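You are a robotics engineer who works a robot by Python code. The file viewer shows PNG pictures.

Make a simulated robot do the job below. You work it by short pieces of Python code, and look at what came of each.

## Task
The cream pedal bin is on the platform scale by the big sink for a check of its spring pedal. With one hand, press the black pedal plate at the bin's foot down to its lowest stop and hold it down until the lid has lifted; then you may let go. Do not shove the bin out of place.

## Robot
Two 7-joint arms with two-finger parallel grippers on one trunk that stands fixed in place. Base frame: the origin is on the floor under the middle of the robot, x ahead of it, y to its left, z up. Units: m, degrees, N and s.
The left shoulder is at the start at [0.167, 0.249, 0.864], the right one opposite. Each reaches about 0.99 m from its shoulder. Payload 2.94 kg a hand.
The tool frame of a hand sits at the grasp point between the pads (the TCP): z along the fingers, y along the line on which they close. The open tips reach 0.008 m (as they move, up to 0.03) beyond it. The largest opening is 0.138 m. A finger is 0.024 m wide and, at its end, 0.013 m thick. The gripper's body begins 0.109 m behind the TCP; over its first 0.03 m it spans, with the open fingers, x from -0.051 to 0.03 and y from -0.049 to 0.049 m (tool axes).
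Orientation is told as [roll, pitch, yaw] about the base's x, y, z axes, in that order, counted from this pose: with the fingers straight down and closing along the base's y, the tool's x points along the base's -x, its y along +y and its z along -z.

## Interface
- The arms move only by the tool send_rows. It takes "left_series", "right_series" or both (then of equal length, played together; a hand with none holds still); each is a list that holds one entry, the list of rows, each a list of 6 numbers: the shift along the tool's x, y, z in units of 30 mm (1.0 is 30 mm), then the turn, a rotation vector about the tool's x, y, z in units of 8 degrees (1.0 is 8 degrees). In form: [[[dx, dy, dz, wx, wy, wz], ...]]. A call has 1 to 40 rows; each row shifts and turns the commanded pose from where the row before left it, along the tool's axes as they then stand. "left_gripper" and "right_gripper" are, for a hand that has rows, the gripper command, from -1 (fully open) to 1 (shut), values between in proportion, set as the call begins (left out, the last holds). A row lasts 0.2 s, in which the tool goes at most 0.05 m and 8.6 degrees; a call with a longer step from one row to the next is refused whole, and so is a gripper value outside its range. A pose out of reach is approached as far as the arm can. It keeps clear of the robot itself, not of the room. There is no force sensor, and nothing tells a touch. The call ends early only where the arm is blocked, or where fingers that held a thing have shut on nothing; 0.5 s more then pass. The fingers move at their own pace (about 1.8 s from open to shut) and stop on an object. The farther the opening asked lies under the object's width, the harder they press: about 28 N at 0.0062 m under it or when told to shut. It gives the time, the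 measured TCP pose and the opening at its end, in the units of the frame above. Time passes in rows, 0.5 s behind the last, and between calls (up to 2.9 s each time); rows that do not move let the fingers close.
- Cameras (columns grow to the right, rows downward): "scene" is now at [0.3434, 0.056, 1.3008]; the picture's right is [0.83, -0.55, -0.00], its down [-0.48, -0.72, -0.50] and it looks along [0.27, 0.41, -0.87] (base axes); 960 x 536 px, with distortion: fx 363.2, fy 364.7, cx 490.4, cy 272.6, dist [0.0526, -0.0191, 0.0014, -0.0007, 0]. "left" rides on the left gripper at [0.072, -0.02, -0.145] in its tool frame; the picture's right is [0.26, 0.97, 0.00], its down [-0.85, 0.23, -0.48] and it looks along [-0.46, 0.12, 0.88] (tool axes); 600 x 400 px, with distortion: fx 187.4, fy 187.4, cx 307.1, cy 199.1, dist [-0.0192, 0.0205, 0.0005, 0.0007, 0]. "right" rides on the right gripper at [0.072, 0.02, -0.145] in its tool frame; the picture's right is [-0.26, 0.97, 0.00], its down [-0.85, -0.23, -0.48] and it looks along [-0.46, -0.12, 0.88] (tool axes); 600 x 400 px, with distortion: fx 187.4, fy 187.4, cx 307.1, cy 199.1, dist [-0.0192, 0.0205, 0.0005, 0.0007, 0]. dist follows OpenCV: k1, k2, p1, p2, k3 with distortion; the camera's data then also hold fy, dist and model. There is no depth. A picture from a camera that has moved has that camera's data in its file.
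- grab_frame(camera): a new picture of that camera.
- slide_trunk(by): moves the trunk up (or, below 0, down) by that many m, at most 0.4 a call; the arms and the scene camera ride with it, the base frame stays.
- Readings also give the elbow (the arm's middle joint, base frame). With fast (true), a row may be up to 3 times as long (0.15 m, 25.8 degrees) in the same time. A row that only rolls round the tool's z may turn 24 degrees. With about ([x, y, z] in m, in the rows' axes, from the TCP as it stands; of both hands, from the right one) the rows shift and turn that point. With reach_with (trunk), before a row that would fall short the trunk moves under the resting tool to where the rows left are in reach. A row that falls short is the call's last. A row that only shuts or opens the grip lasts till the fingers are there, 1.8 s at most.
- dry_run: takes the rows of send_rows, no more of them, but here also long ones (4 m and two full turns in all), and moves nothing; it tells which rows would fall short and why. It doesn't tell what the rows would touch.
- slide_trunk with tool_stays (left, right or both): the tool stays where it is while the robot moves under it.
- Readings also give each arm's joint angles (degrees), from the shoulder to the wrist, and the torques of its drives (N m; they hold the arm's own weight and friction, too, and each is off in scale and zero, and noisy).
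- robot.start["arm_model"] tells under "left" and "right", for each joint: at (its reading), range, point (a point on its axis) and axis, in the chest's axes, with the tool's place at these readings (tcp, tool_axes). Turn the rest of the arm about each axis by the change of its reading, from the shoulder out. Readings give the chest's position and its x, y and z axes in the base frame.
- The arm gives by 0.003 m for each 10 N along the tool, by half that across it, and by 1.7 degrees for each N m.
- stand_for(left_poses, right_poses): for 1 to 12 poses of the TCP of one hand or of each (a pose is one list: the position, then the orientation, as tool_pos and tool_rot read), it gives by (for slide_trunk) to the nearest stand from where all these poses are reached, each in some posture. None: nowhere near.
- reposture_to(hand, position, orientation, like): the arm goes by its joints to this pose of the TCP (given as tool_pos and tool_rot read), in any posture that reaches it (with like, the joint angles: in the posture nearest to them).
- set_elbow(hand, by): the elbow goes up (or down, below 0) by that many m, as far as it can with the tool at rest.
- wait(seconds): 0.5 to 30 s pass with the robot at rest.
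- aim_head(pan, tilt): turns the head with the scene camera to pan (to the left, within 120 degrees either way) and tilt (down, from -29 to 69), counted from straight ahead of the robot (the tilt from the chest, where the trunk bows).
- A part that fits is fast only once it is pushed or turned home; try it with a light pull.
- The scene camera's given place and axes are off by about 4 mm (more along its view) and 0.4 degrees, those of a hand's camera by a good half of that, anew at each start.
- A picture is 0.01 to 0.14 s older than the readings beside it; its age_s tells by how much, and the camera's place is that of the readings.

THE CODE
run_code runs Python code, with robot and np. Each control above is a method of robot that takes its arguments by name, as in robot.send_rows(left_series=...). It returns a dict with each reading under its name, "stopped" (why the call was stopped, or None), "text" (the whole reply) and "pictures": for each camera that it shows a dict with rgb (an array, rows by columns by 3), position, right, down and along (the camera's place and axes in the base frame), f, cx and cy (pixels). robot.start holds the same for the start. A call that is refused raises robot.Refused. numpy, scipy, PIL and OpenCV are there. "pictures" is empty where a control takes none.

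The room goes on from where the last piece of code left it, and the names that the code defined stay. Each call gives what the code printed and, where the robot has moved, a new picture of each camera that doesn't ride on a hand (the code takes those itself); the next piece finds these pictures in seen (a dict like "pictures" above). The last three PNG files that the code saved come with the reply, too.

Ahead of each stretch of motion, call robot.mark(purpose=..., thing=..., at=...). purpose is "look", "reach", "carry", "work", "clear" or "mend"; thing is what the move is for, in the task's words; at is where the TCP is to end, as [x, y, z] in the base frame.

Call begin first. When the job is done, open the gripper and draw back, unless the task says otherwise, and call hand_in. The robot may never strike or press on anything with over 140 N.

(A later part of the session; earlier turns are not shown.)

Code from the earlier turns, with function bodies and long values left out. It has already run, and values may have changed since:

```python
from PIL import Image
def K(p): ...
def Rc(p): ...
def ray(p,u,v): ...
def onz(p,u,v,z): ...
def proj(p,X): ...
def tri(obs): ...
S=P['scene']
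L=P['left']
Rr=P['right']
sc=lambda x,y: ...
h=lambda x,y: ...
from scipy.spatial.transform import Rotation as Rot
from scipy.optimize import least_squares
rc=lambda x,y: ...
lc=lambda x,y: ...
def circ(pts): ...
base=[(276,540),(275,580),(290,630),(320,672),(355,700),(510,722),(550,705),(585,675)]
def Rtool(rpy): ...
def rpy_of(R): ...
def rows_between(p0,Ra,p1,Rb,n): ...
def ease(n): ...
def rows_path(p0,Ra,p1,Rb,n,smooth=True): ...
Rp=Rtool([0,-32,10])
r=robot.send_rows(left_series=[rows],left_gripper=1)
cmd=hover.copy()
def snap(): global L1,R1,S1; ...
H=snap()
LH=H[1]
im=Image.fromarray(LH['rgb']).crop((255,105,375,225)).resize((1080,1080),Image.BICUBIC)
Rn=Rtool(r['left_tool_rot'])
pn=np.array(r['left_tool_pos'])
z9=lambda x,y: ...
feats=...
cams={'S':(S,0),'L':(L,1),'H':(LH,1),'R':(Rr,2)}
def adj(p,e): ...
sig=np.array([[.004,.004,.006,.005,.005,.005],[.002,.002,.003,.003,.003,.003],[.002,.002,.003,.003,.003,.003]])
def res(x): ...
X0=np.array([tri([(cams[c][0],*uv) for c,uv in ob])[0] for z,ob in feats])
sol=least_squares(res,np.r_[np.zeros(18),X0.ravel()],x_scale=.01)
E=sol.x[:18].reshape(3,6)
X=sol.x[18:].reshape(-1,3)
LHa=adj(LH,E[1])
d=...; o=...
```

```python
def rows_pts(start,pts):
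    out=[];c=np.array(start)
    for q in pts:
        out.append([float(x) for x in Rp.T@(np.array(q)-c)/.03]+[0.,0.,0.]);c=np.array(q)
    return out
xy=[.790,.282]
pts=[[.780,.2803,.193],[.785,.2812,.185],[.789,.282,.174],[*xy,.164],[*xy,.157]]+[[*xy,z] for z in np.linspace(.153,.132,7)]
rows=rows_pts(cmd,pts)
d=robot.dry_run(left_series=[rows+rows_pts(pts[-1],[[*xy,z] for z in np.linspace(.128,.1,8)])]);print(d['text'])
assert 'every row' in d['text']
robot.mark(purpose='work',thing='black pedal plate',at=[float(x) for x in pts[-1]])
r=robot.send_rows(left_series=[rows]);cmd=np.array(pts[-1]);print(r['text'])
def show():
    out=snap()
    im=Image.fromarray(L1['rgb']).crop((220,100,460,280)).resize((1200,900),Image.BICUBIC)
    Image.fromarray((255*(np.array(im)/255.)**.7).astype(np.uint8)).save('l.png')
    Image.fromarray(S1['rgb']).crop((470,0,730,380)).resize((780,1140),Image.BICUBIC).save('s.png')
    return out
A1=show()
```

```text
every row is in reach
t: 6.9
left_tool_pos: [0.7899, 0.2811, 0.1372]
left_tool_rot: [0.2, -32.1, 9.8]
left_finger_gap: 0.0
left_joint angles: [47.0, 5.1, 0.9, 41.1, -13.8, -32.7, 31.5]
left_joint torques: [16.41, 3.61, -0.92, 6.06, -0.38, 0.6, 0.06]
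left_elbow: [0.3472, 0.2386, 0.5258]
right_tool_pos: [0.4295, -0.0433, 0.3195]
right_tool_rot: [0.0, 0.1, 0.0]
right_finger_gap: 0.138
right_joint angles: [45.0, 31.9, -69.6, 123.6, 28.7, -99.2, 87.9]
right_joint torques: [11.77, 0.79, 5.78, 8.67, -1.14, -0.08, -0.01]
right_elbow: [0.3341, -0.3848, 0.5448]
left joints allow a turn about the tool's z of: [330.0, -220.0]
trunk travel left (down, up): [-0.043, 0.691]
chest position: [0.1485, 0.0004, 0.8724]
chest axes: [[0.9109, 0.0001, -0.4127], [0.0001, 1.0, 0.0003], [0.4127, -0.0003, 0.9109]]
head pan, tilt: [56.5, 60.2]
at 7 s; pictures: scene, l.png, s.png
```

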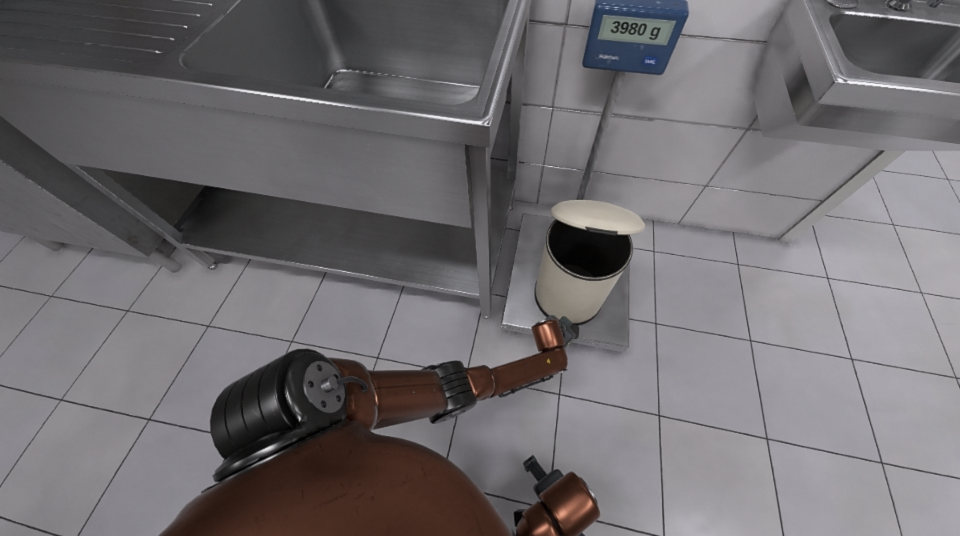

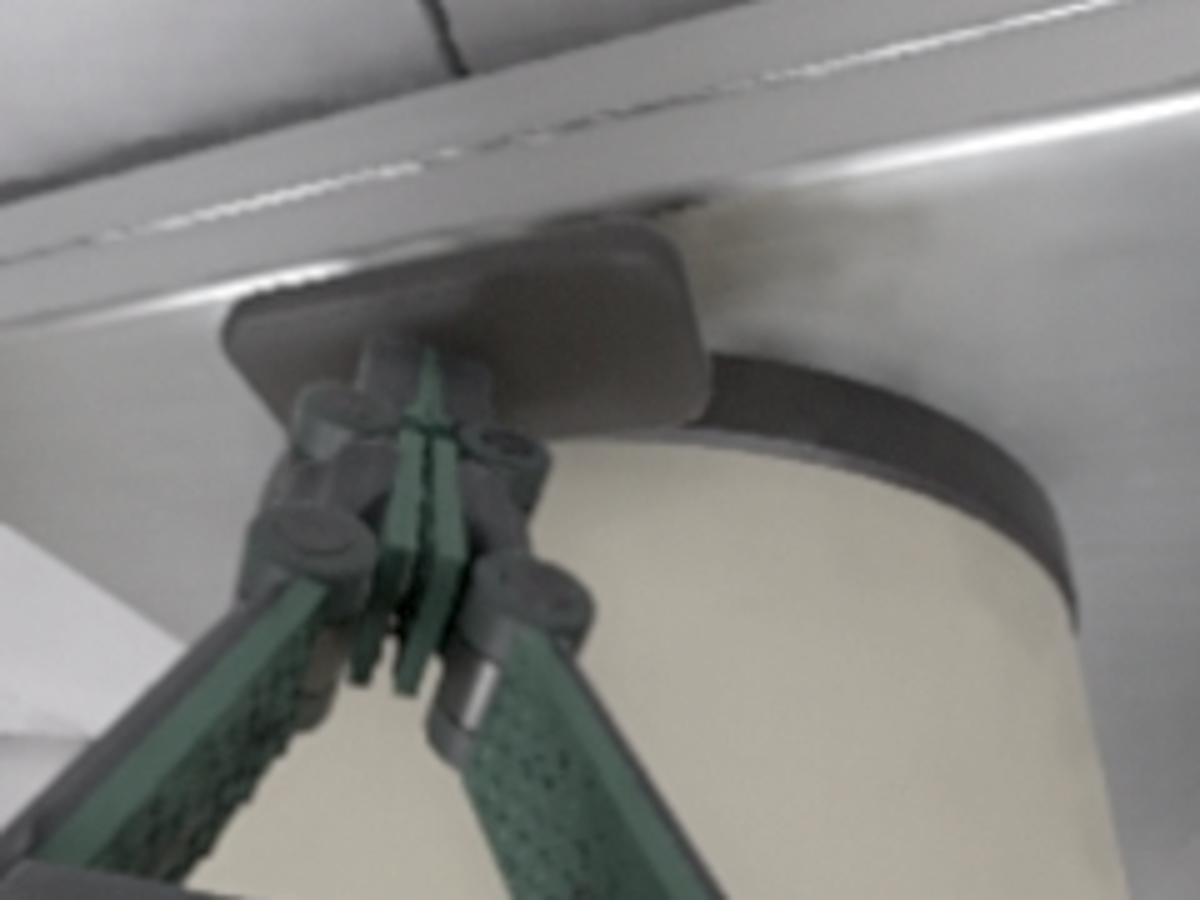

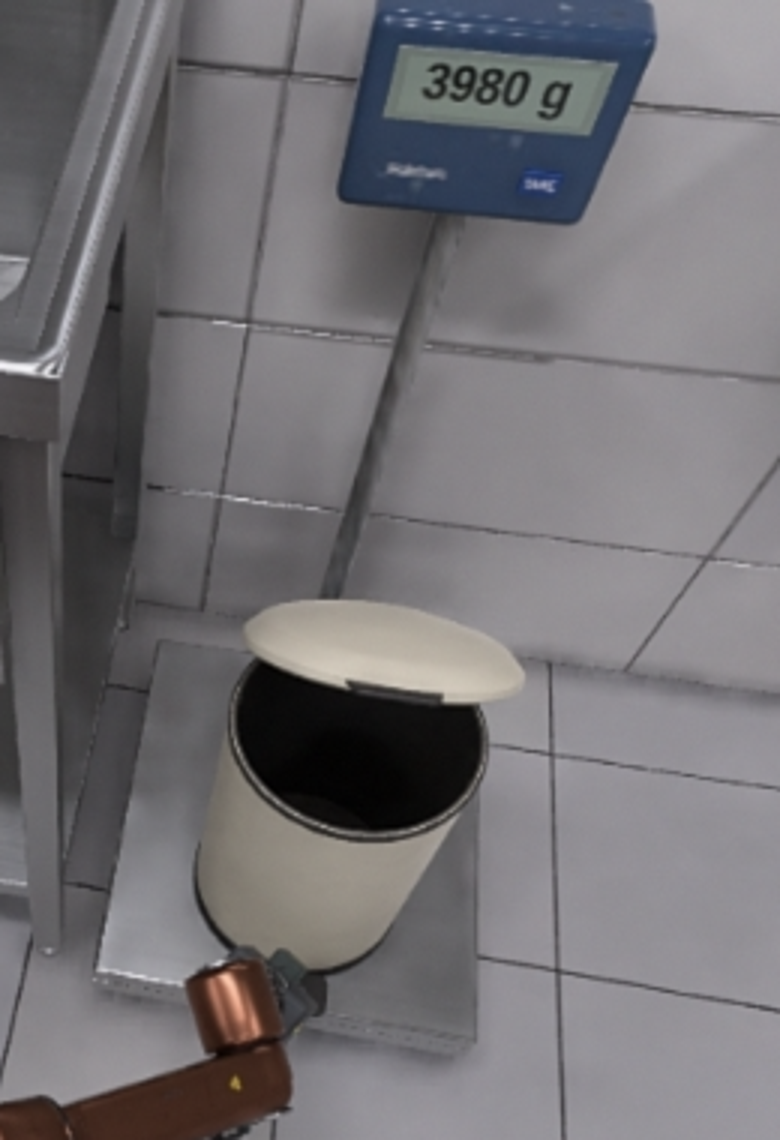

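```python
pts=[[.790-.001*s,.282-.0005*s,.132-.018*s] for s in np.linspace(0,1,7)[1:]]
robot.mark(purpose='work',thing='black pedal plate',at=[float(x) for x in pts[-1]])
r=robot.send_rows(left_series=[rows_pts(cmd,pts)]);cmd=np.array(pts[-1]);print(r['text'])
A2=show()
```

```text
t: 8.6
left_tool_pos: [0.791, 0.2826, 0.1236]
left_tool_rot: [0.4, -32.3, 9.7]
left_finger_gap: 0.0
left_joint angles: [49.5, 5.3, 0.8, 33.6, -16.3, -28.0, 34.8]
left_joint torques: [13.21, -0.2, -1.24, 3.99, 0.62, 0.41, 0.03]
left_elbow: [0.3602, 0.2352, 0.5343]
right_tool_pos: [0.4292, -0.0431, 0.3201]
right_tool_rot: [0.0, 0.0, 0.0]
right_finger_gap: 0.138
right_joint angles: [44.9, 31.9, -69.6, 123.6, 28.7, -99.1, 87.9]
right_joint torques: [10.95, 0.66, 5.75, 8.71, -1.13, -0.06, 0.0]
right_elbow: [0.3359, -0.3824, 0.5498]
left joints allow a turn about the tool's z of: [330.0, -160.0]
trunk travel left (down, up): [-0.043, 0.691]
chest position: [0.1469, -0.0005, 0.8731]
chest axes: [[0.9115, 0.0006, -0.4114], [-0.0004, 1.0, 0.0007], [0.4114, -0.0005, 0.9115]]
head pan, tilt: [56.5, 60.2]
at 9 s; pictures: scene, l.png, s.png
```

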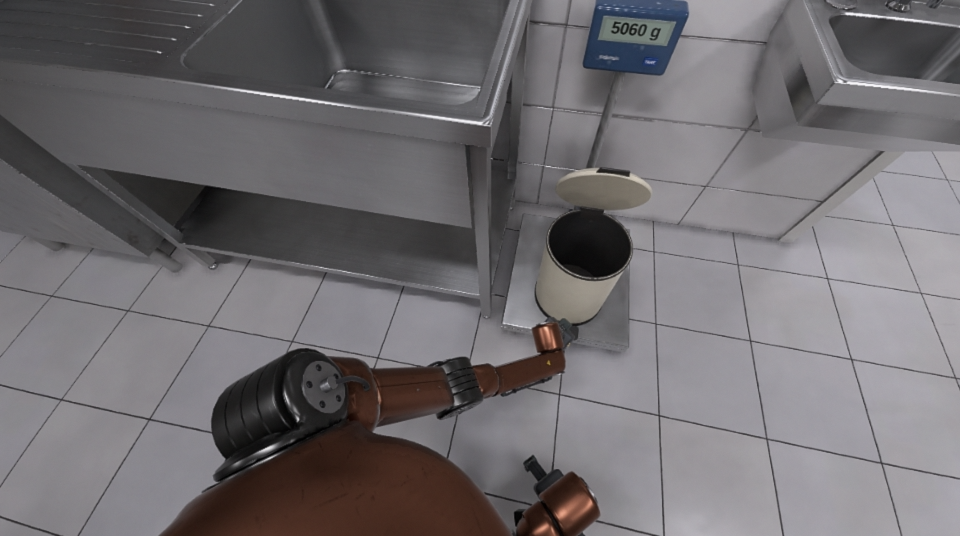

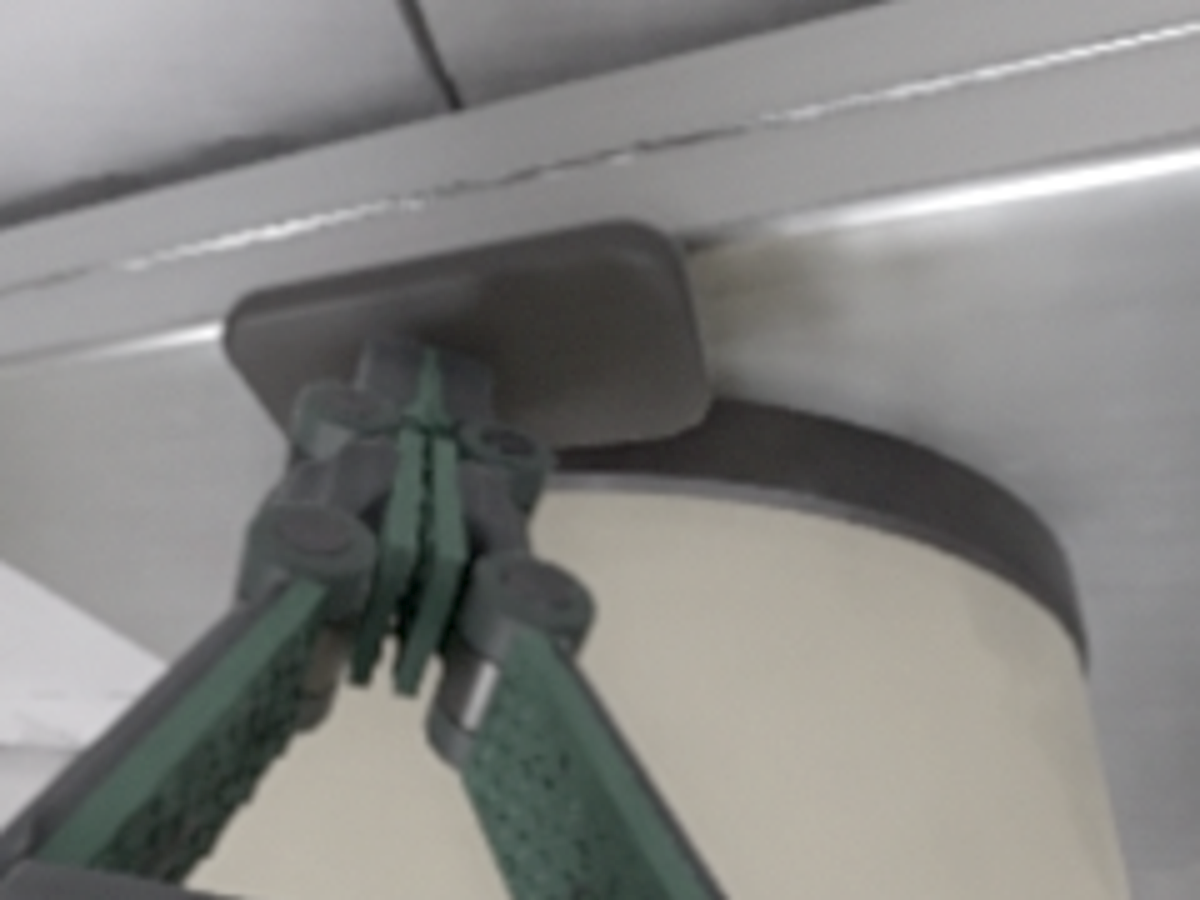

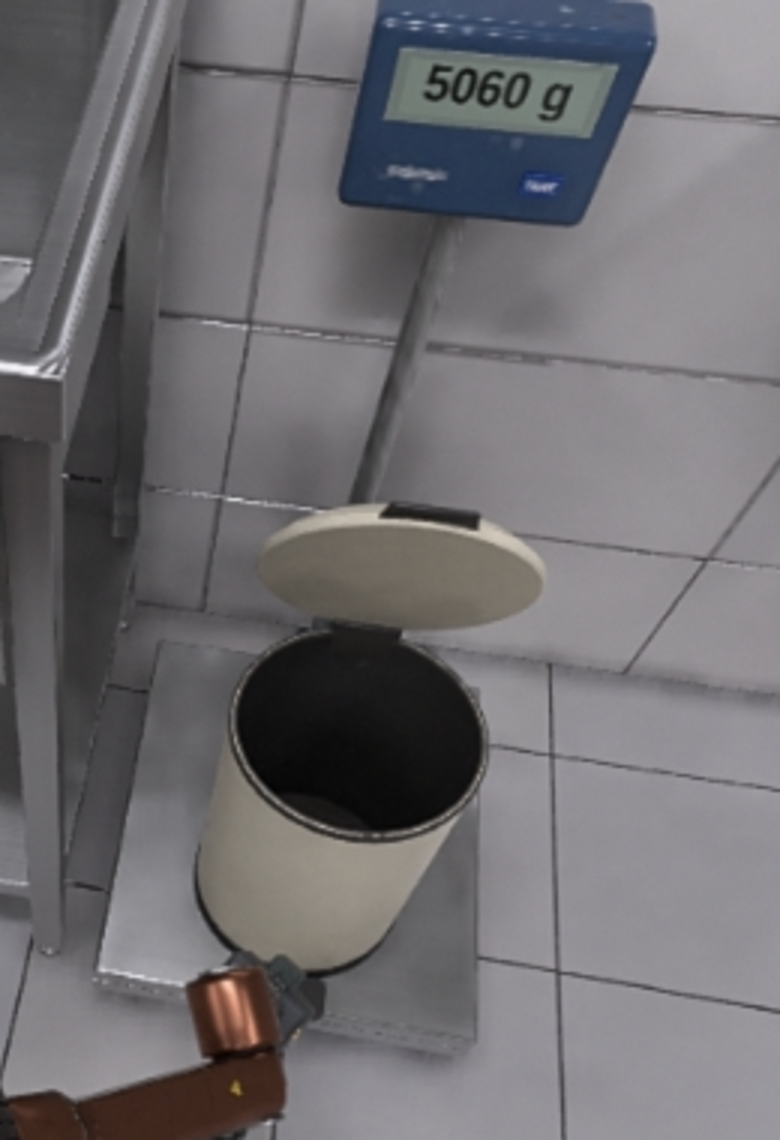

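```python
pts=[[cmd[0],cmd[1],cmd[2]-.005*s] for s in [1/3,2/3,1,1]]
robot.mark(purpose='work',thing='black pedal plate',at=[float(x) for x in pts[-1]])
r=robot.send_rows(left_series=[rows_pts(cmd,pts)]);cmd=np.array(pts[-1]);print(r['text'])
A3=show()
```

```text
t: 9.6
left_tool_pos: [0.791, 0.2826, 0.1235]
left_tool_rot: [0.4, -32.5, 9.6]
left_finger_gap: 0.0
left_joint angles: [49.7, 5.3, 0.8, 33.0, -16.6, -27.5, 35.0]
left_joint torques: [8.64, -1.47, -1.2, 0.04, 1.37, -0.09, 0.11]
left_elbow: [0.3644, 0.2383, 0.5347]
right_tool_pos: [0.4286, -0.0423, 0.3199]
right_tool_rot: [0.1, 0.0, 0.0]
right_finger_gap: 0.138
right_joint angles: [44.9, 31.9, -69.6, 123.6, 28.7, -99.1, 87.9]
right_joint torques: [11.36, 0.11, 5.67, 8.72, -1.16, -0.09, -0.01]
right_elbow: [0.3356, -0.3841, 0.5488]
left joints allow a turn about the tool's z of: [330.0, -160.0]
trunk travel left (down, up): [-0.043, 0.691]
chest position: [0.146, -0.001, 0.8731]
chest axes: [[0.9119, 0.0007, -0.4104], [-0.0002, 1.0, 0.0012], [0.4104, -0.001, 0.9119]]
head pan, tilt: [56.5, 60.2]
at 10 s; pictures: scene, l.png, s.png
```

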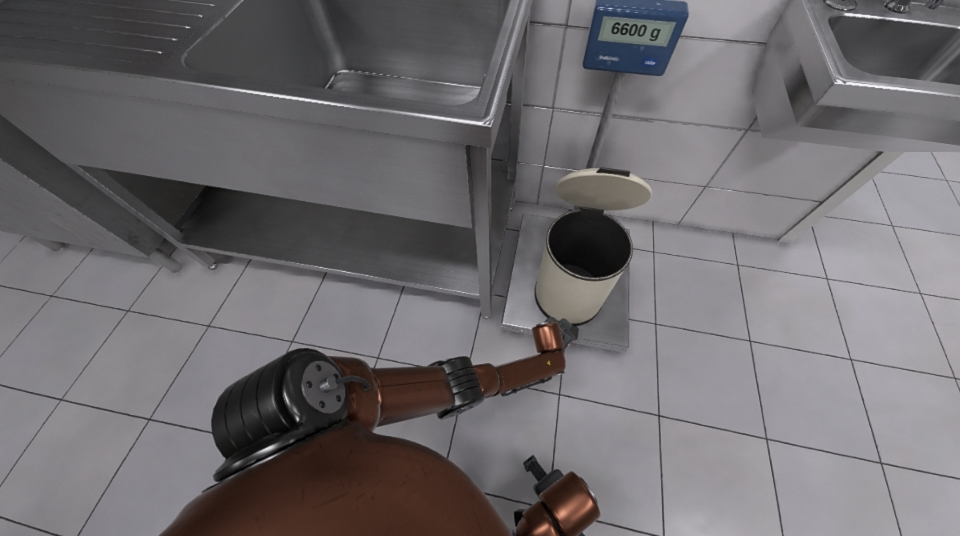

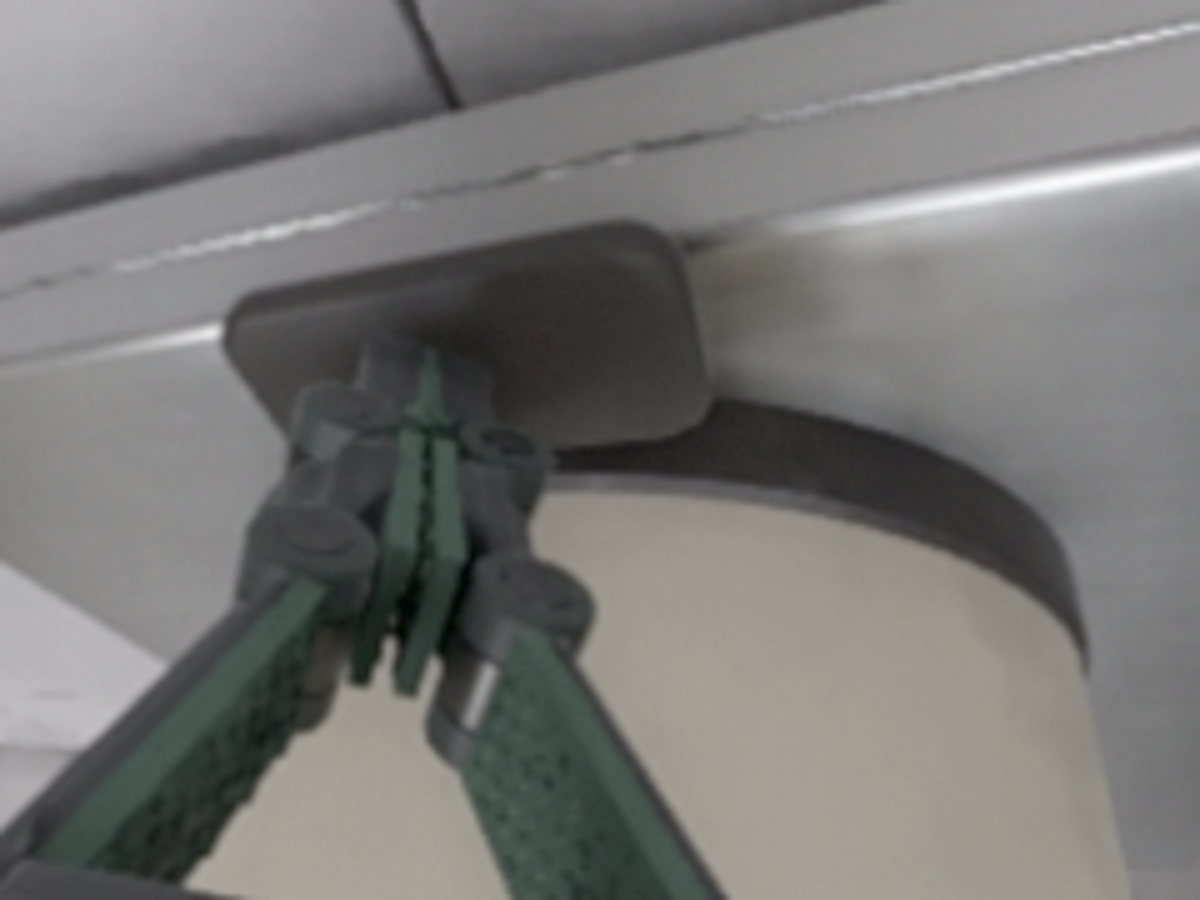

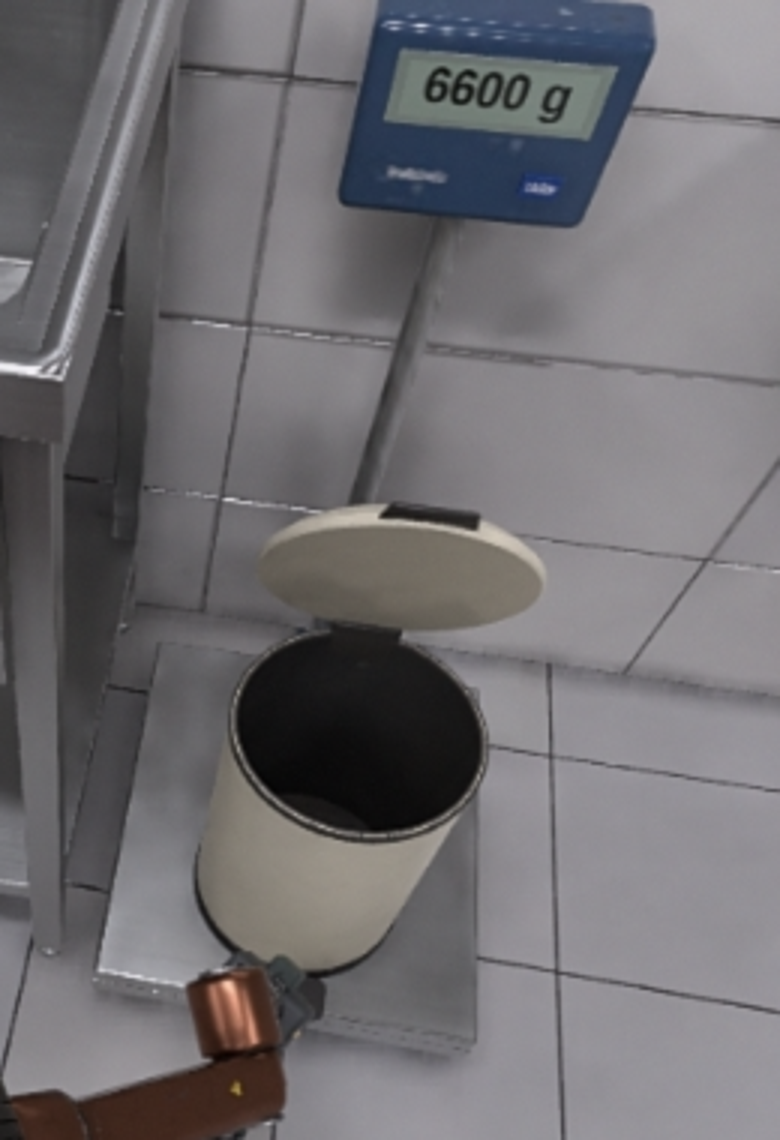

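```python
robot.wait(seconds=1.0)
pts=[[cmd[0]+.001*s,cmd[1],cmd[2]+(.160-cmd[2])*s] for s in np.linspace(0,1,10)[1:]]
pts+=[[.785,.281,.172],[.772,.280,.187],[.752,.279,.203],[.730,.278,.218]]
end=np.array([.60,.275,.29])
robot.mark(purpose='clear',thing='black pedal plate',at=[float(x) for x in end])
r=robot.send_rows(left_series=[rows_pts(cmd,pts)]);cmd=np.array(pts[-1]);print(r['stopped'],r['left_tool_pos'])
if r['stopped'] is None:
    pts=[cmd+(end-cmd)*np.sin(s*np.pi/2) for s in np.linspace(0,1,9)[1:]]
    r=robot.send_rows(left_series=[rows_pts(cmd,pts)],left_gripper=-1);print(r['text'])
A4=show()
Image.fromarray(np.hstack([S['rgb'][180:380,480:680],S1['rgb'][180:380,480:680]])).resize((1400,700),Image.BICUBIC).save('l.png')
```

```text
None [0.7292, 0.2774, 0.2175]
t: 15.8
left_tool_pos: [0.5994, 0.2749, 0.2899]
left_tool_rot: [0.3, -32.0, 9.7]
left_finger_gap: 0.1377
left_joint angles: [11.6, -2.4, -4.2, 109.1, -14.0, -65.5, 17.7]
left_joint torques: [6.93, -0.83, -1.55, 10.66, -1.25, 0.76, 0.01]
left_elbow: [0.1138, 0.2264, 0.4913]
right_tool_pos: [0.4313, -0.044, 0.3191]
right_tool_rot: [0.0, 0.1, 0.0]
right_finger_gap: 0.138
right_joint angles: [45.0, 31.9, -69.6, 123.7, 28.7, -99.3, 87.9]
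right_joint torques: [11.19, 0.32, 5.67, 8.27, -1.2, 0.02, -0.02]
right_elbow: [0.338, -0.3831, 0.5471]
left joints allow a turn about the tool's z of: [330.0, 0.0]
trunk travel left (down, up): [-0.043, 0.691]
chest position: [0.1491, -0.0002, 0.872]
chest axes: [[0.9106, 0.0, -0.4133], [0.0, 1.0, 0.0], [0.4133, 0.0, 0.9106]]
head pan, tilt: [56.5, 60.2]
at 16 s; pictures: scene, s.png, l.png
```

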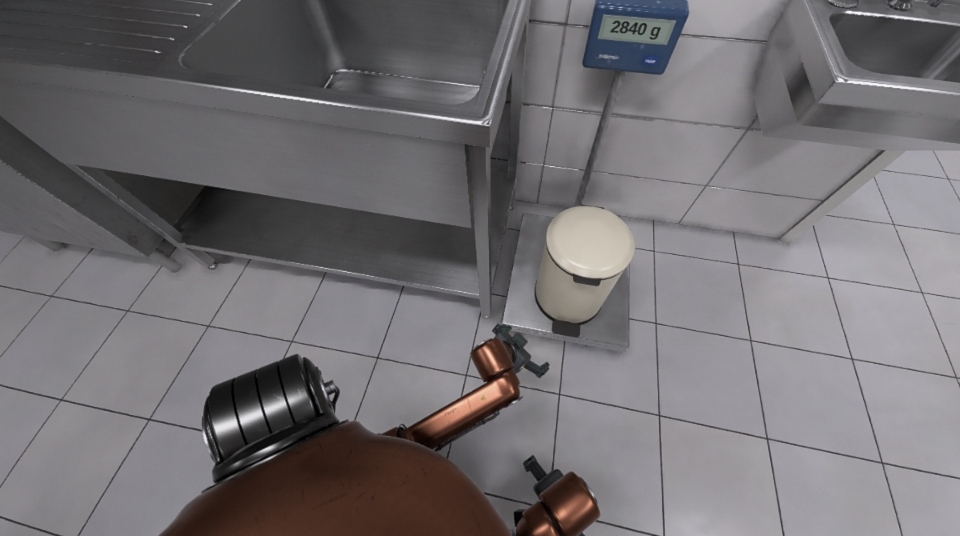

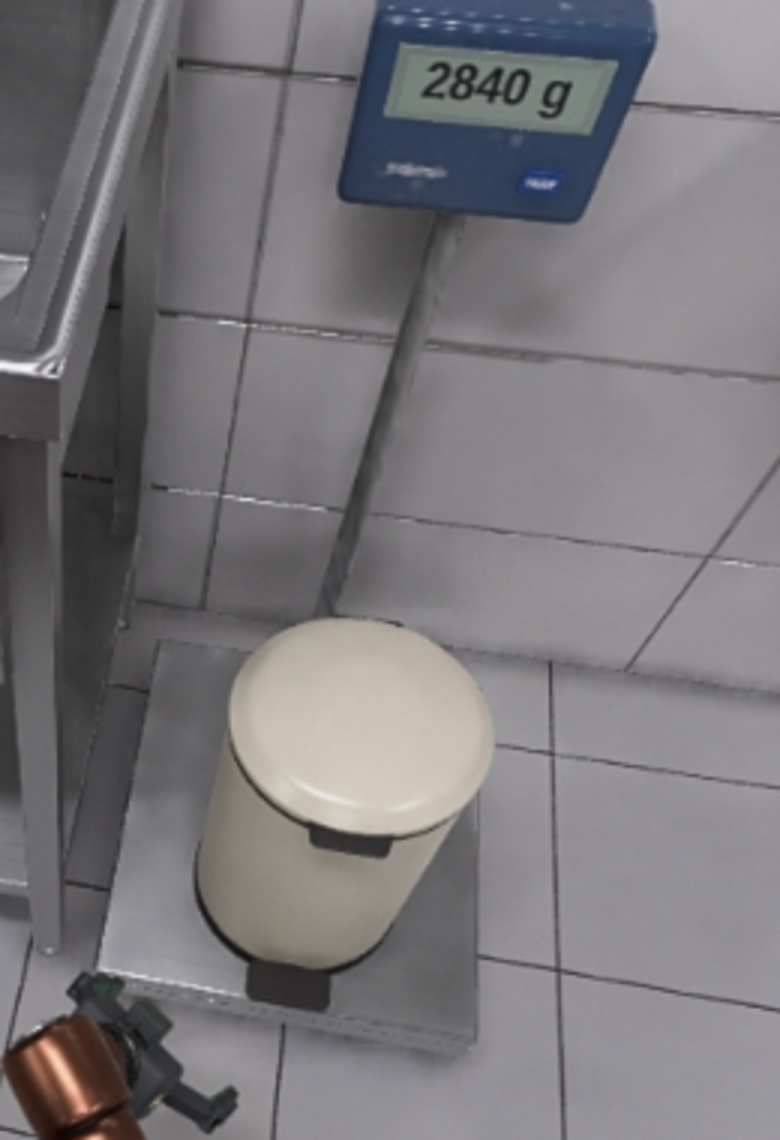

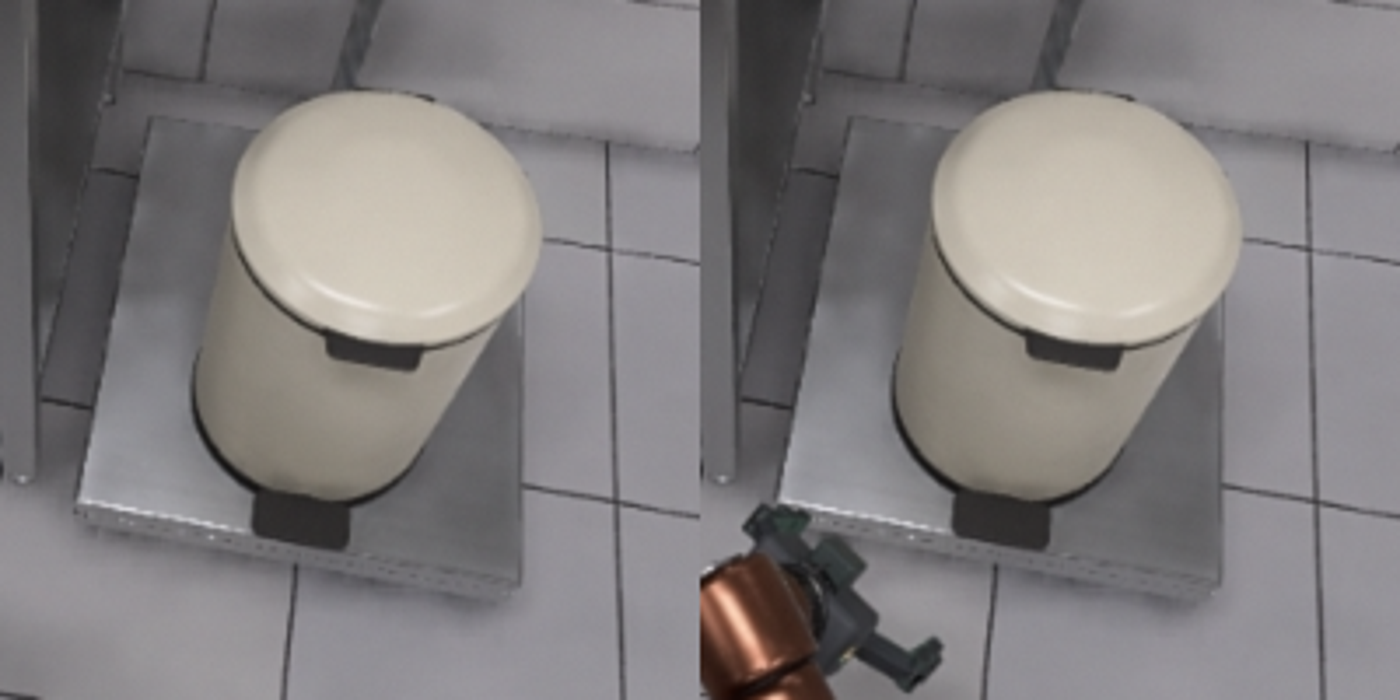

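Request:
hand_in()

```text
Handed in.
```

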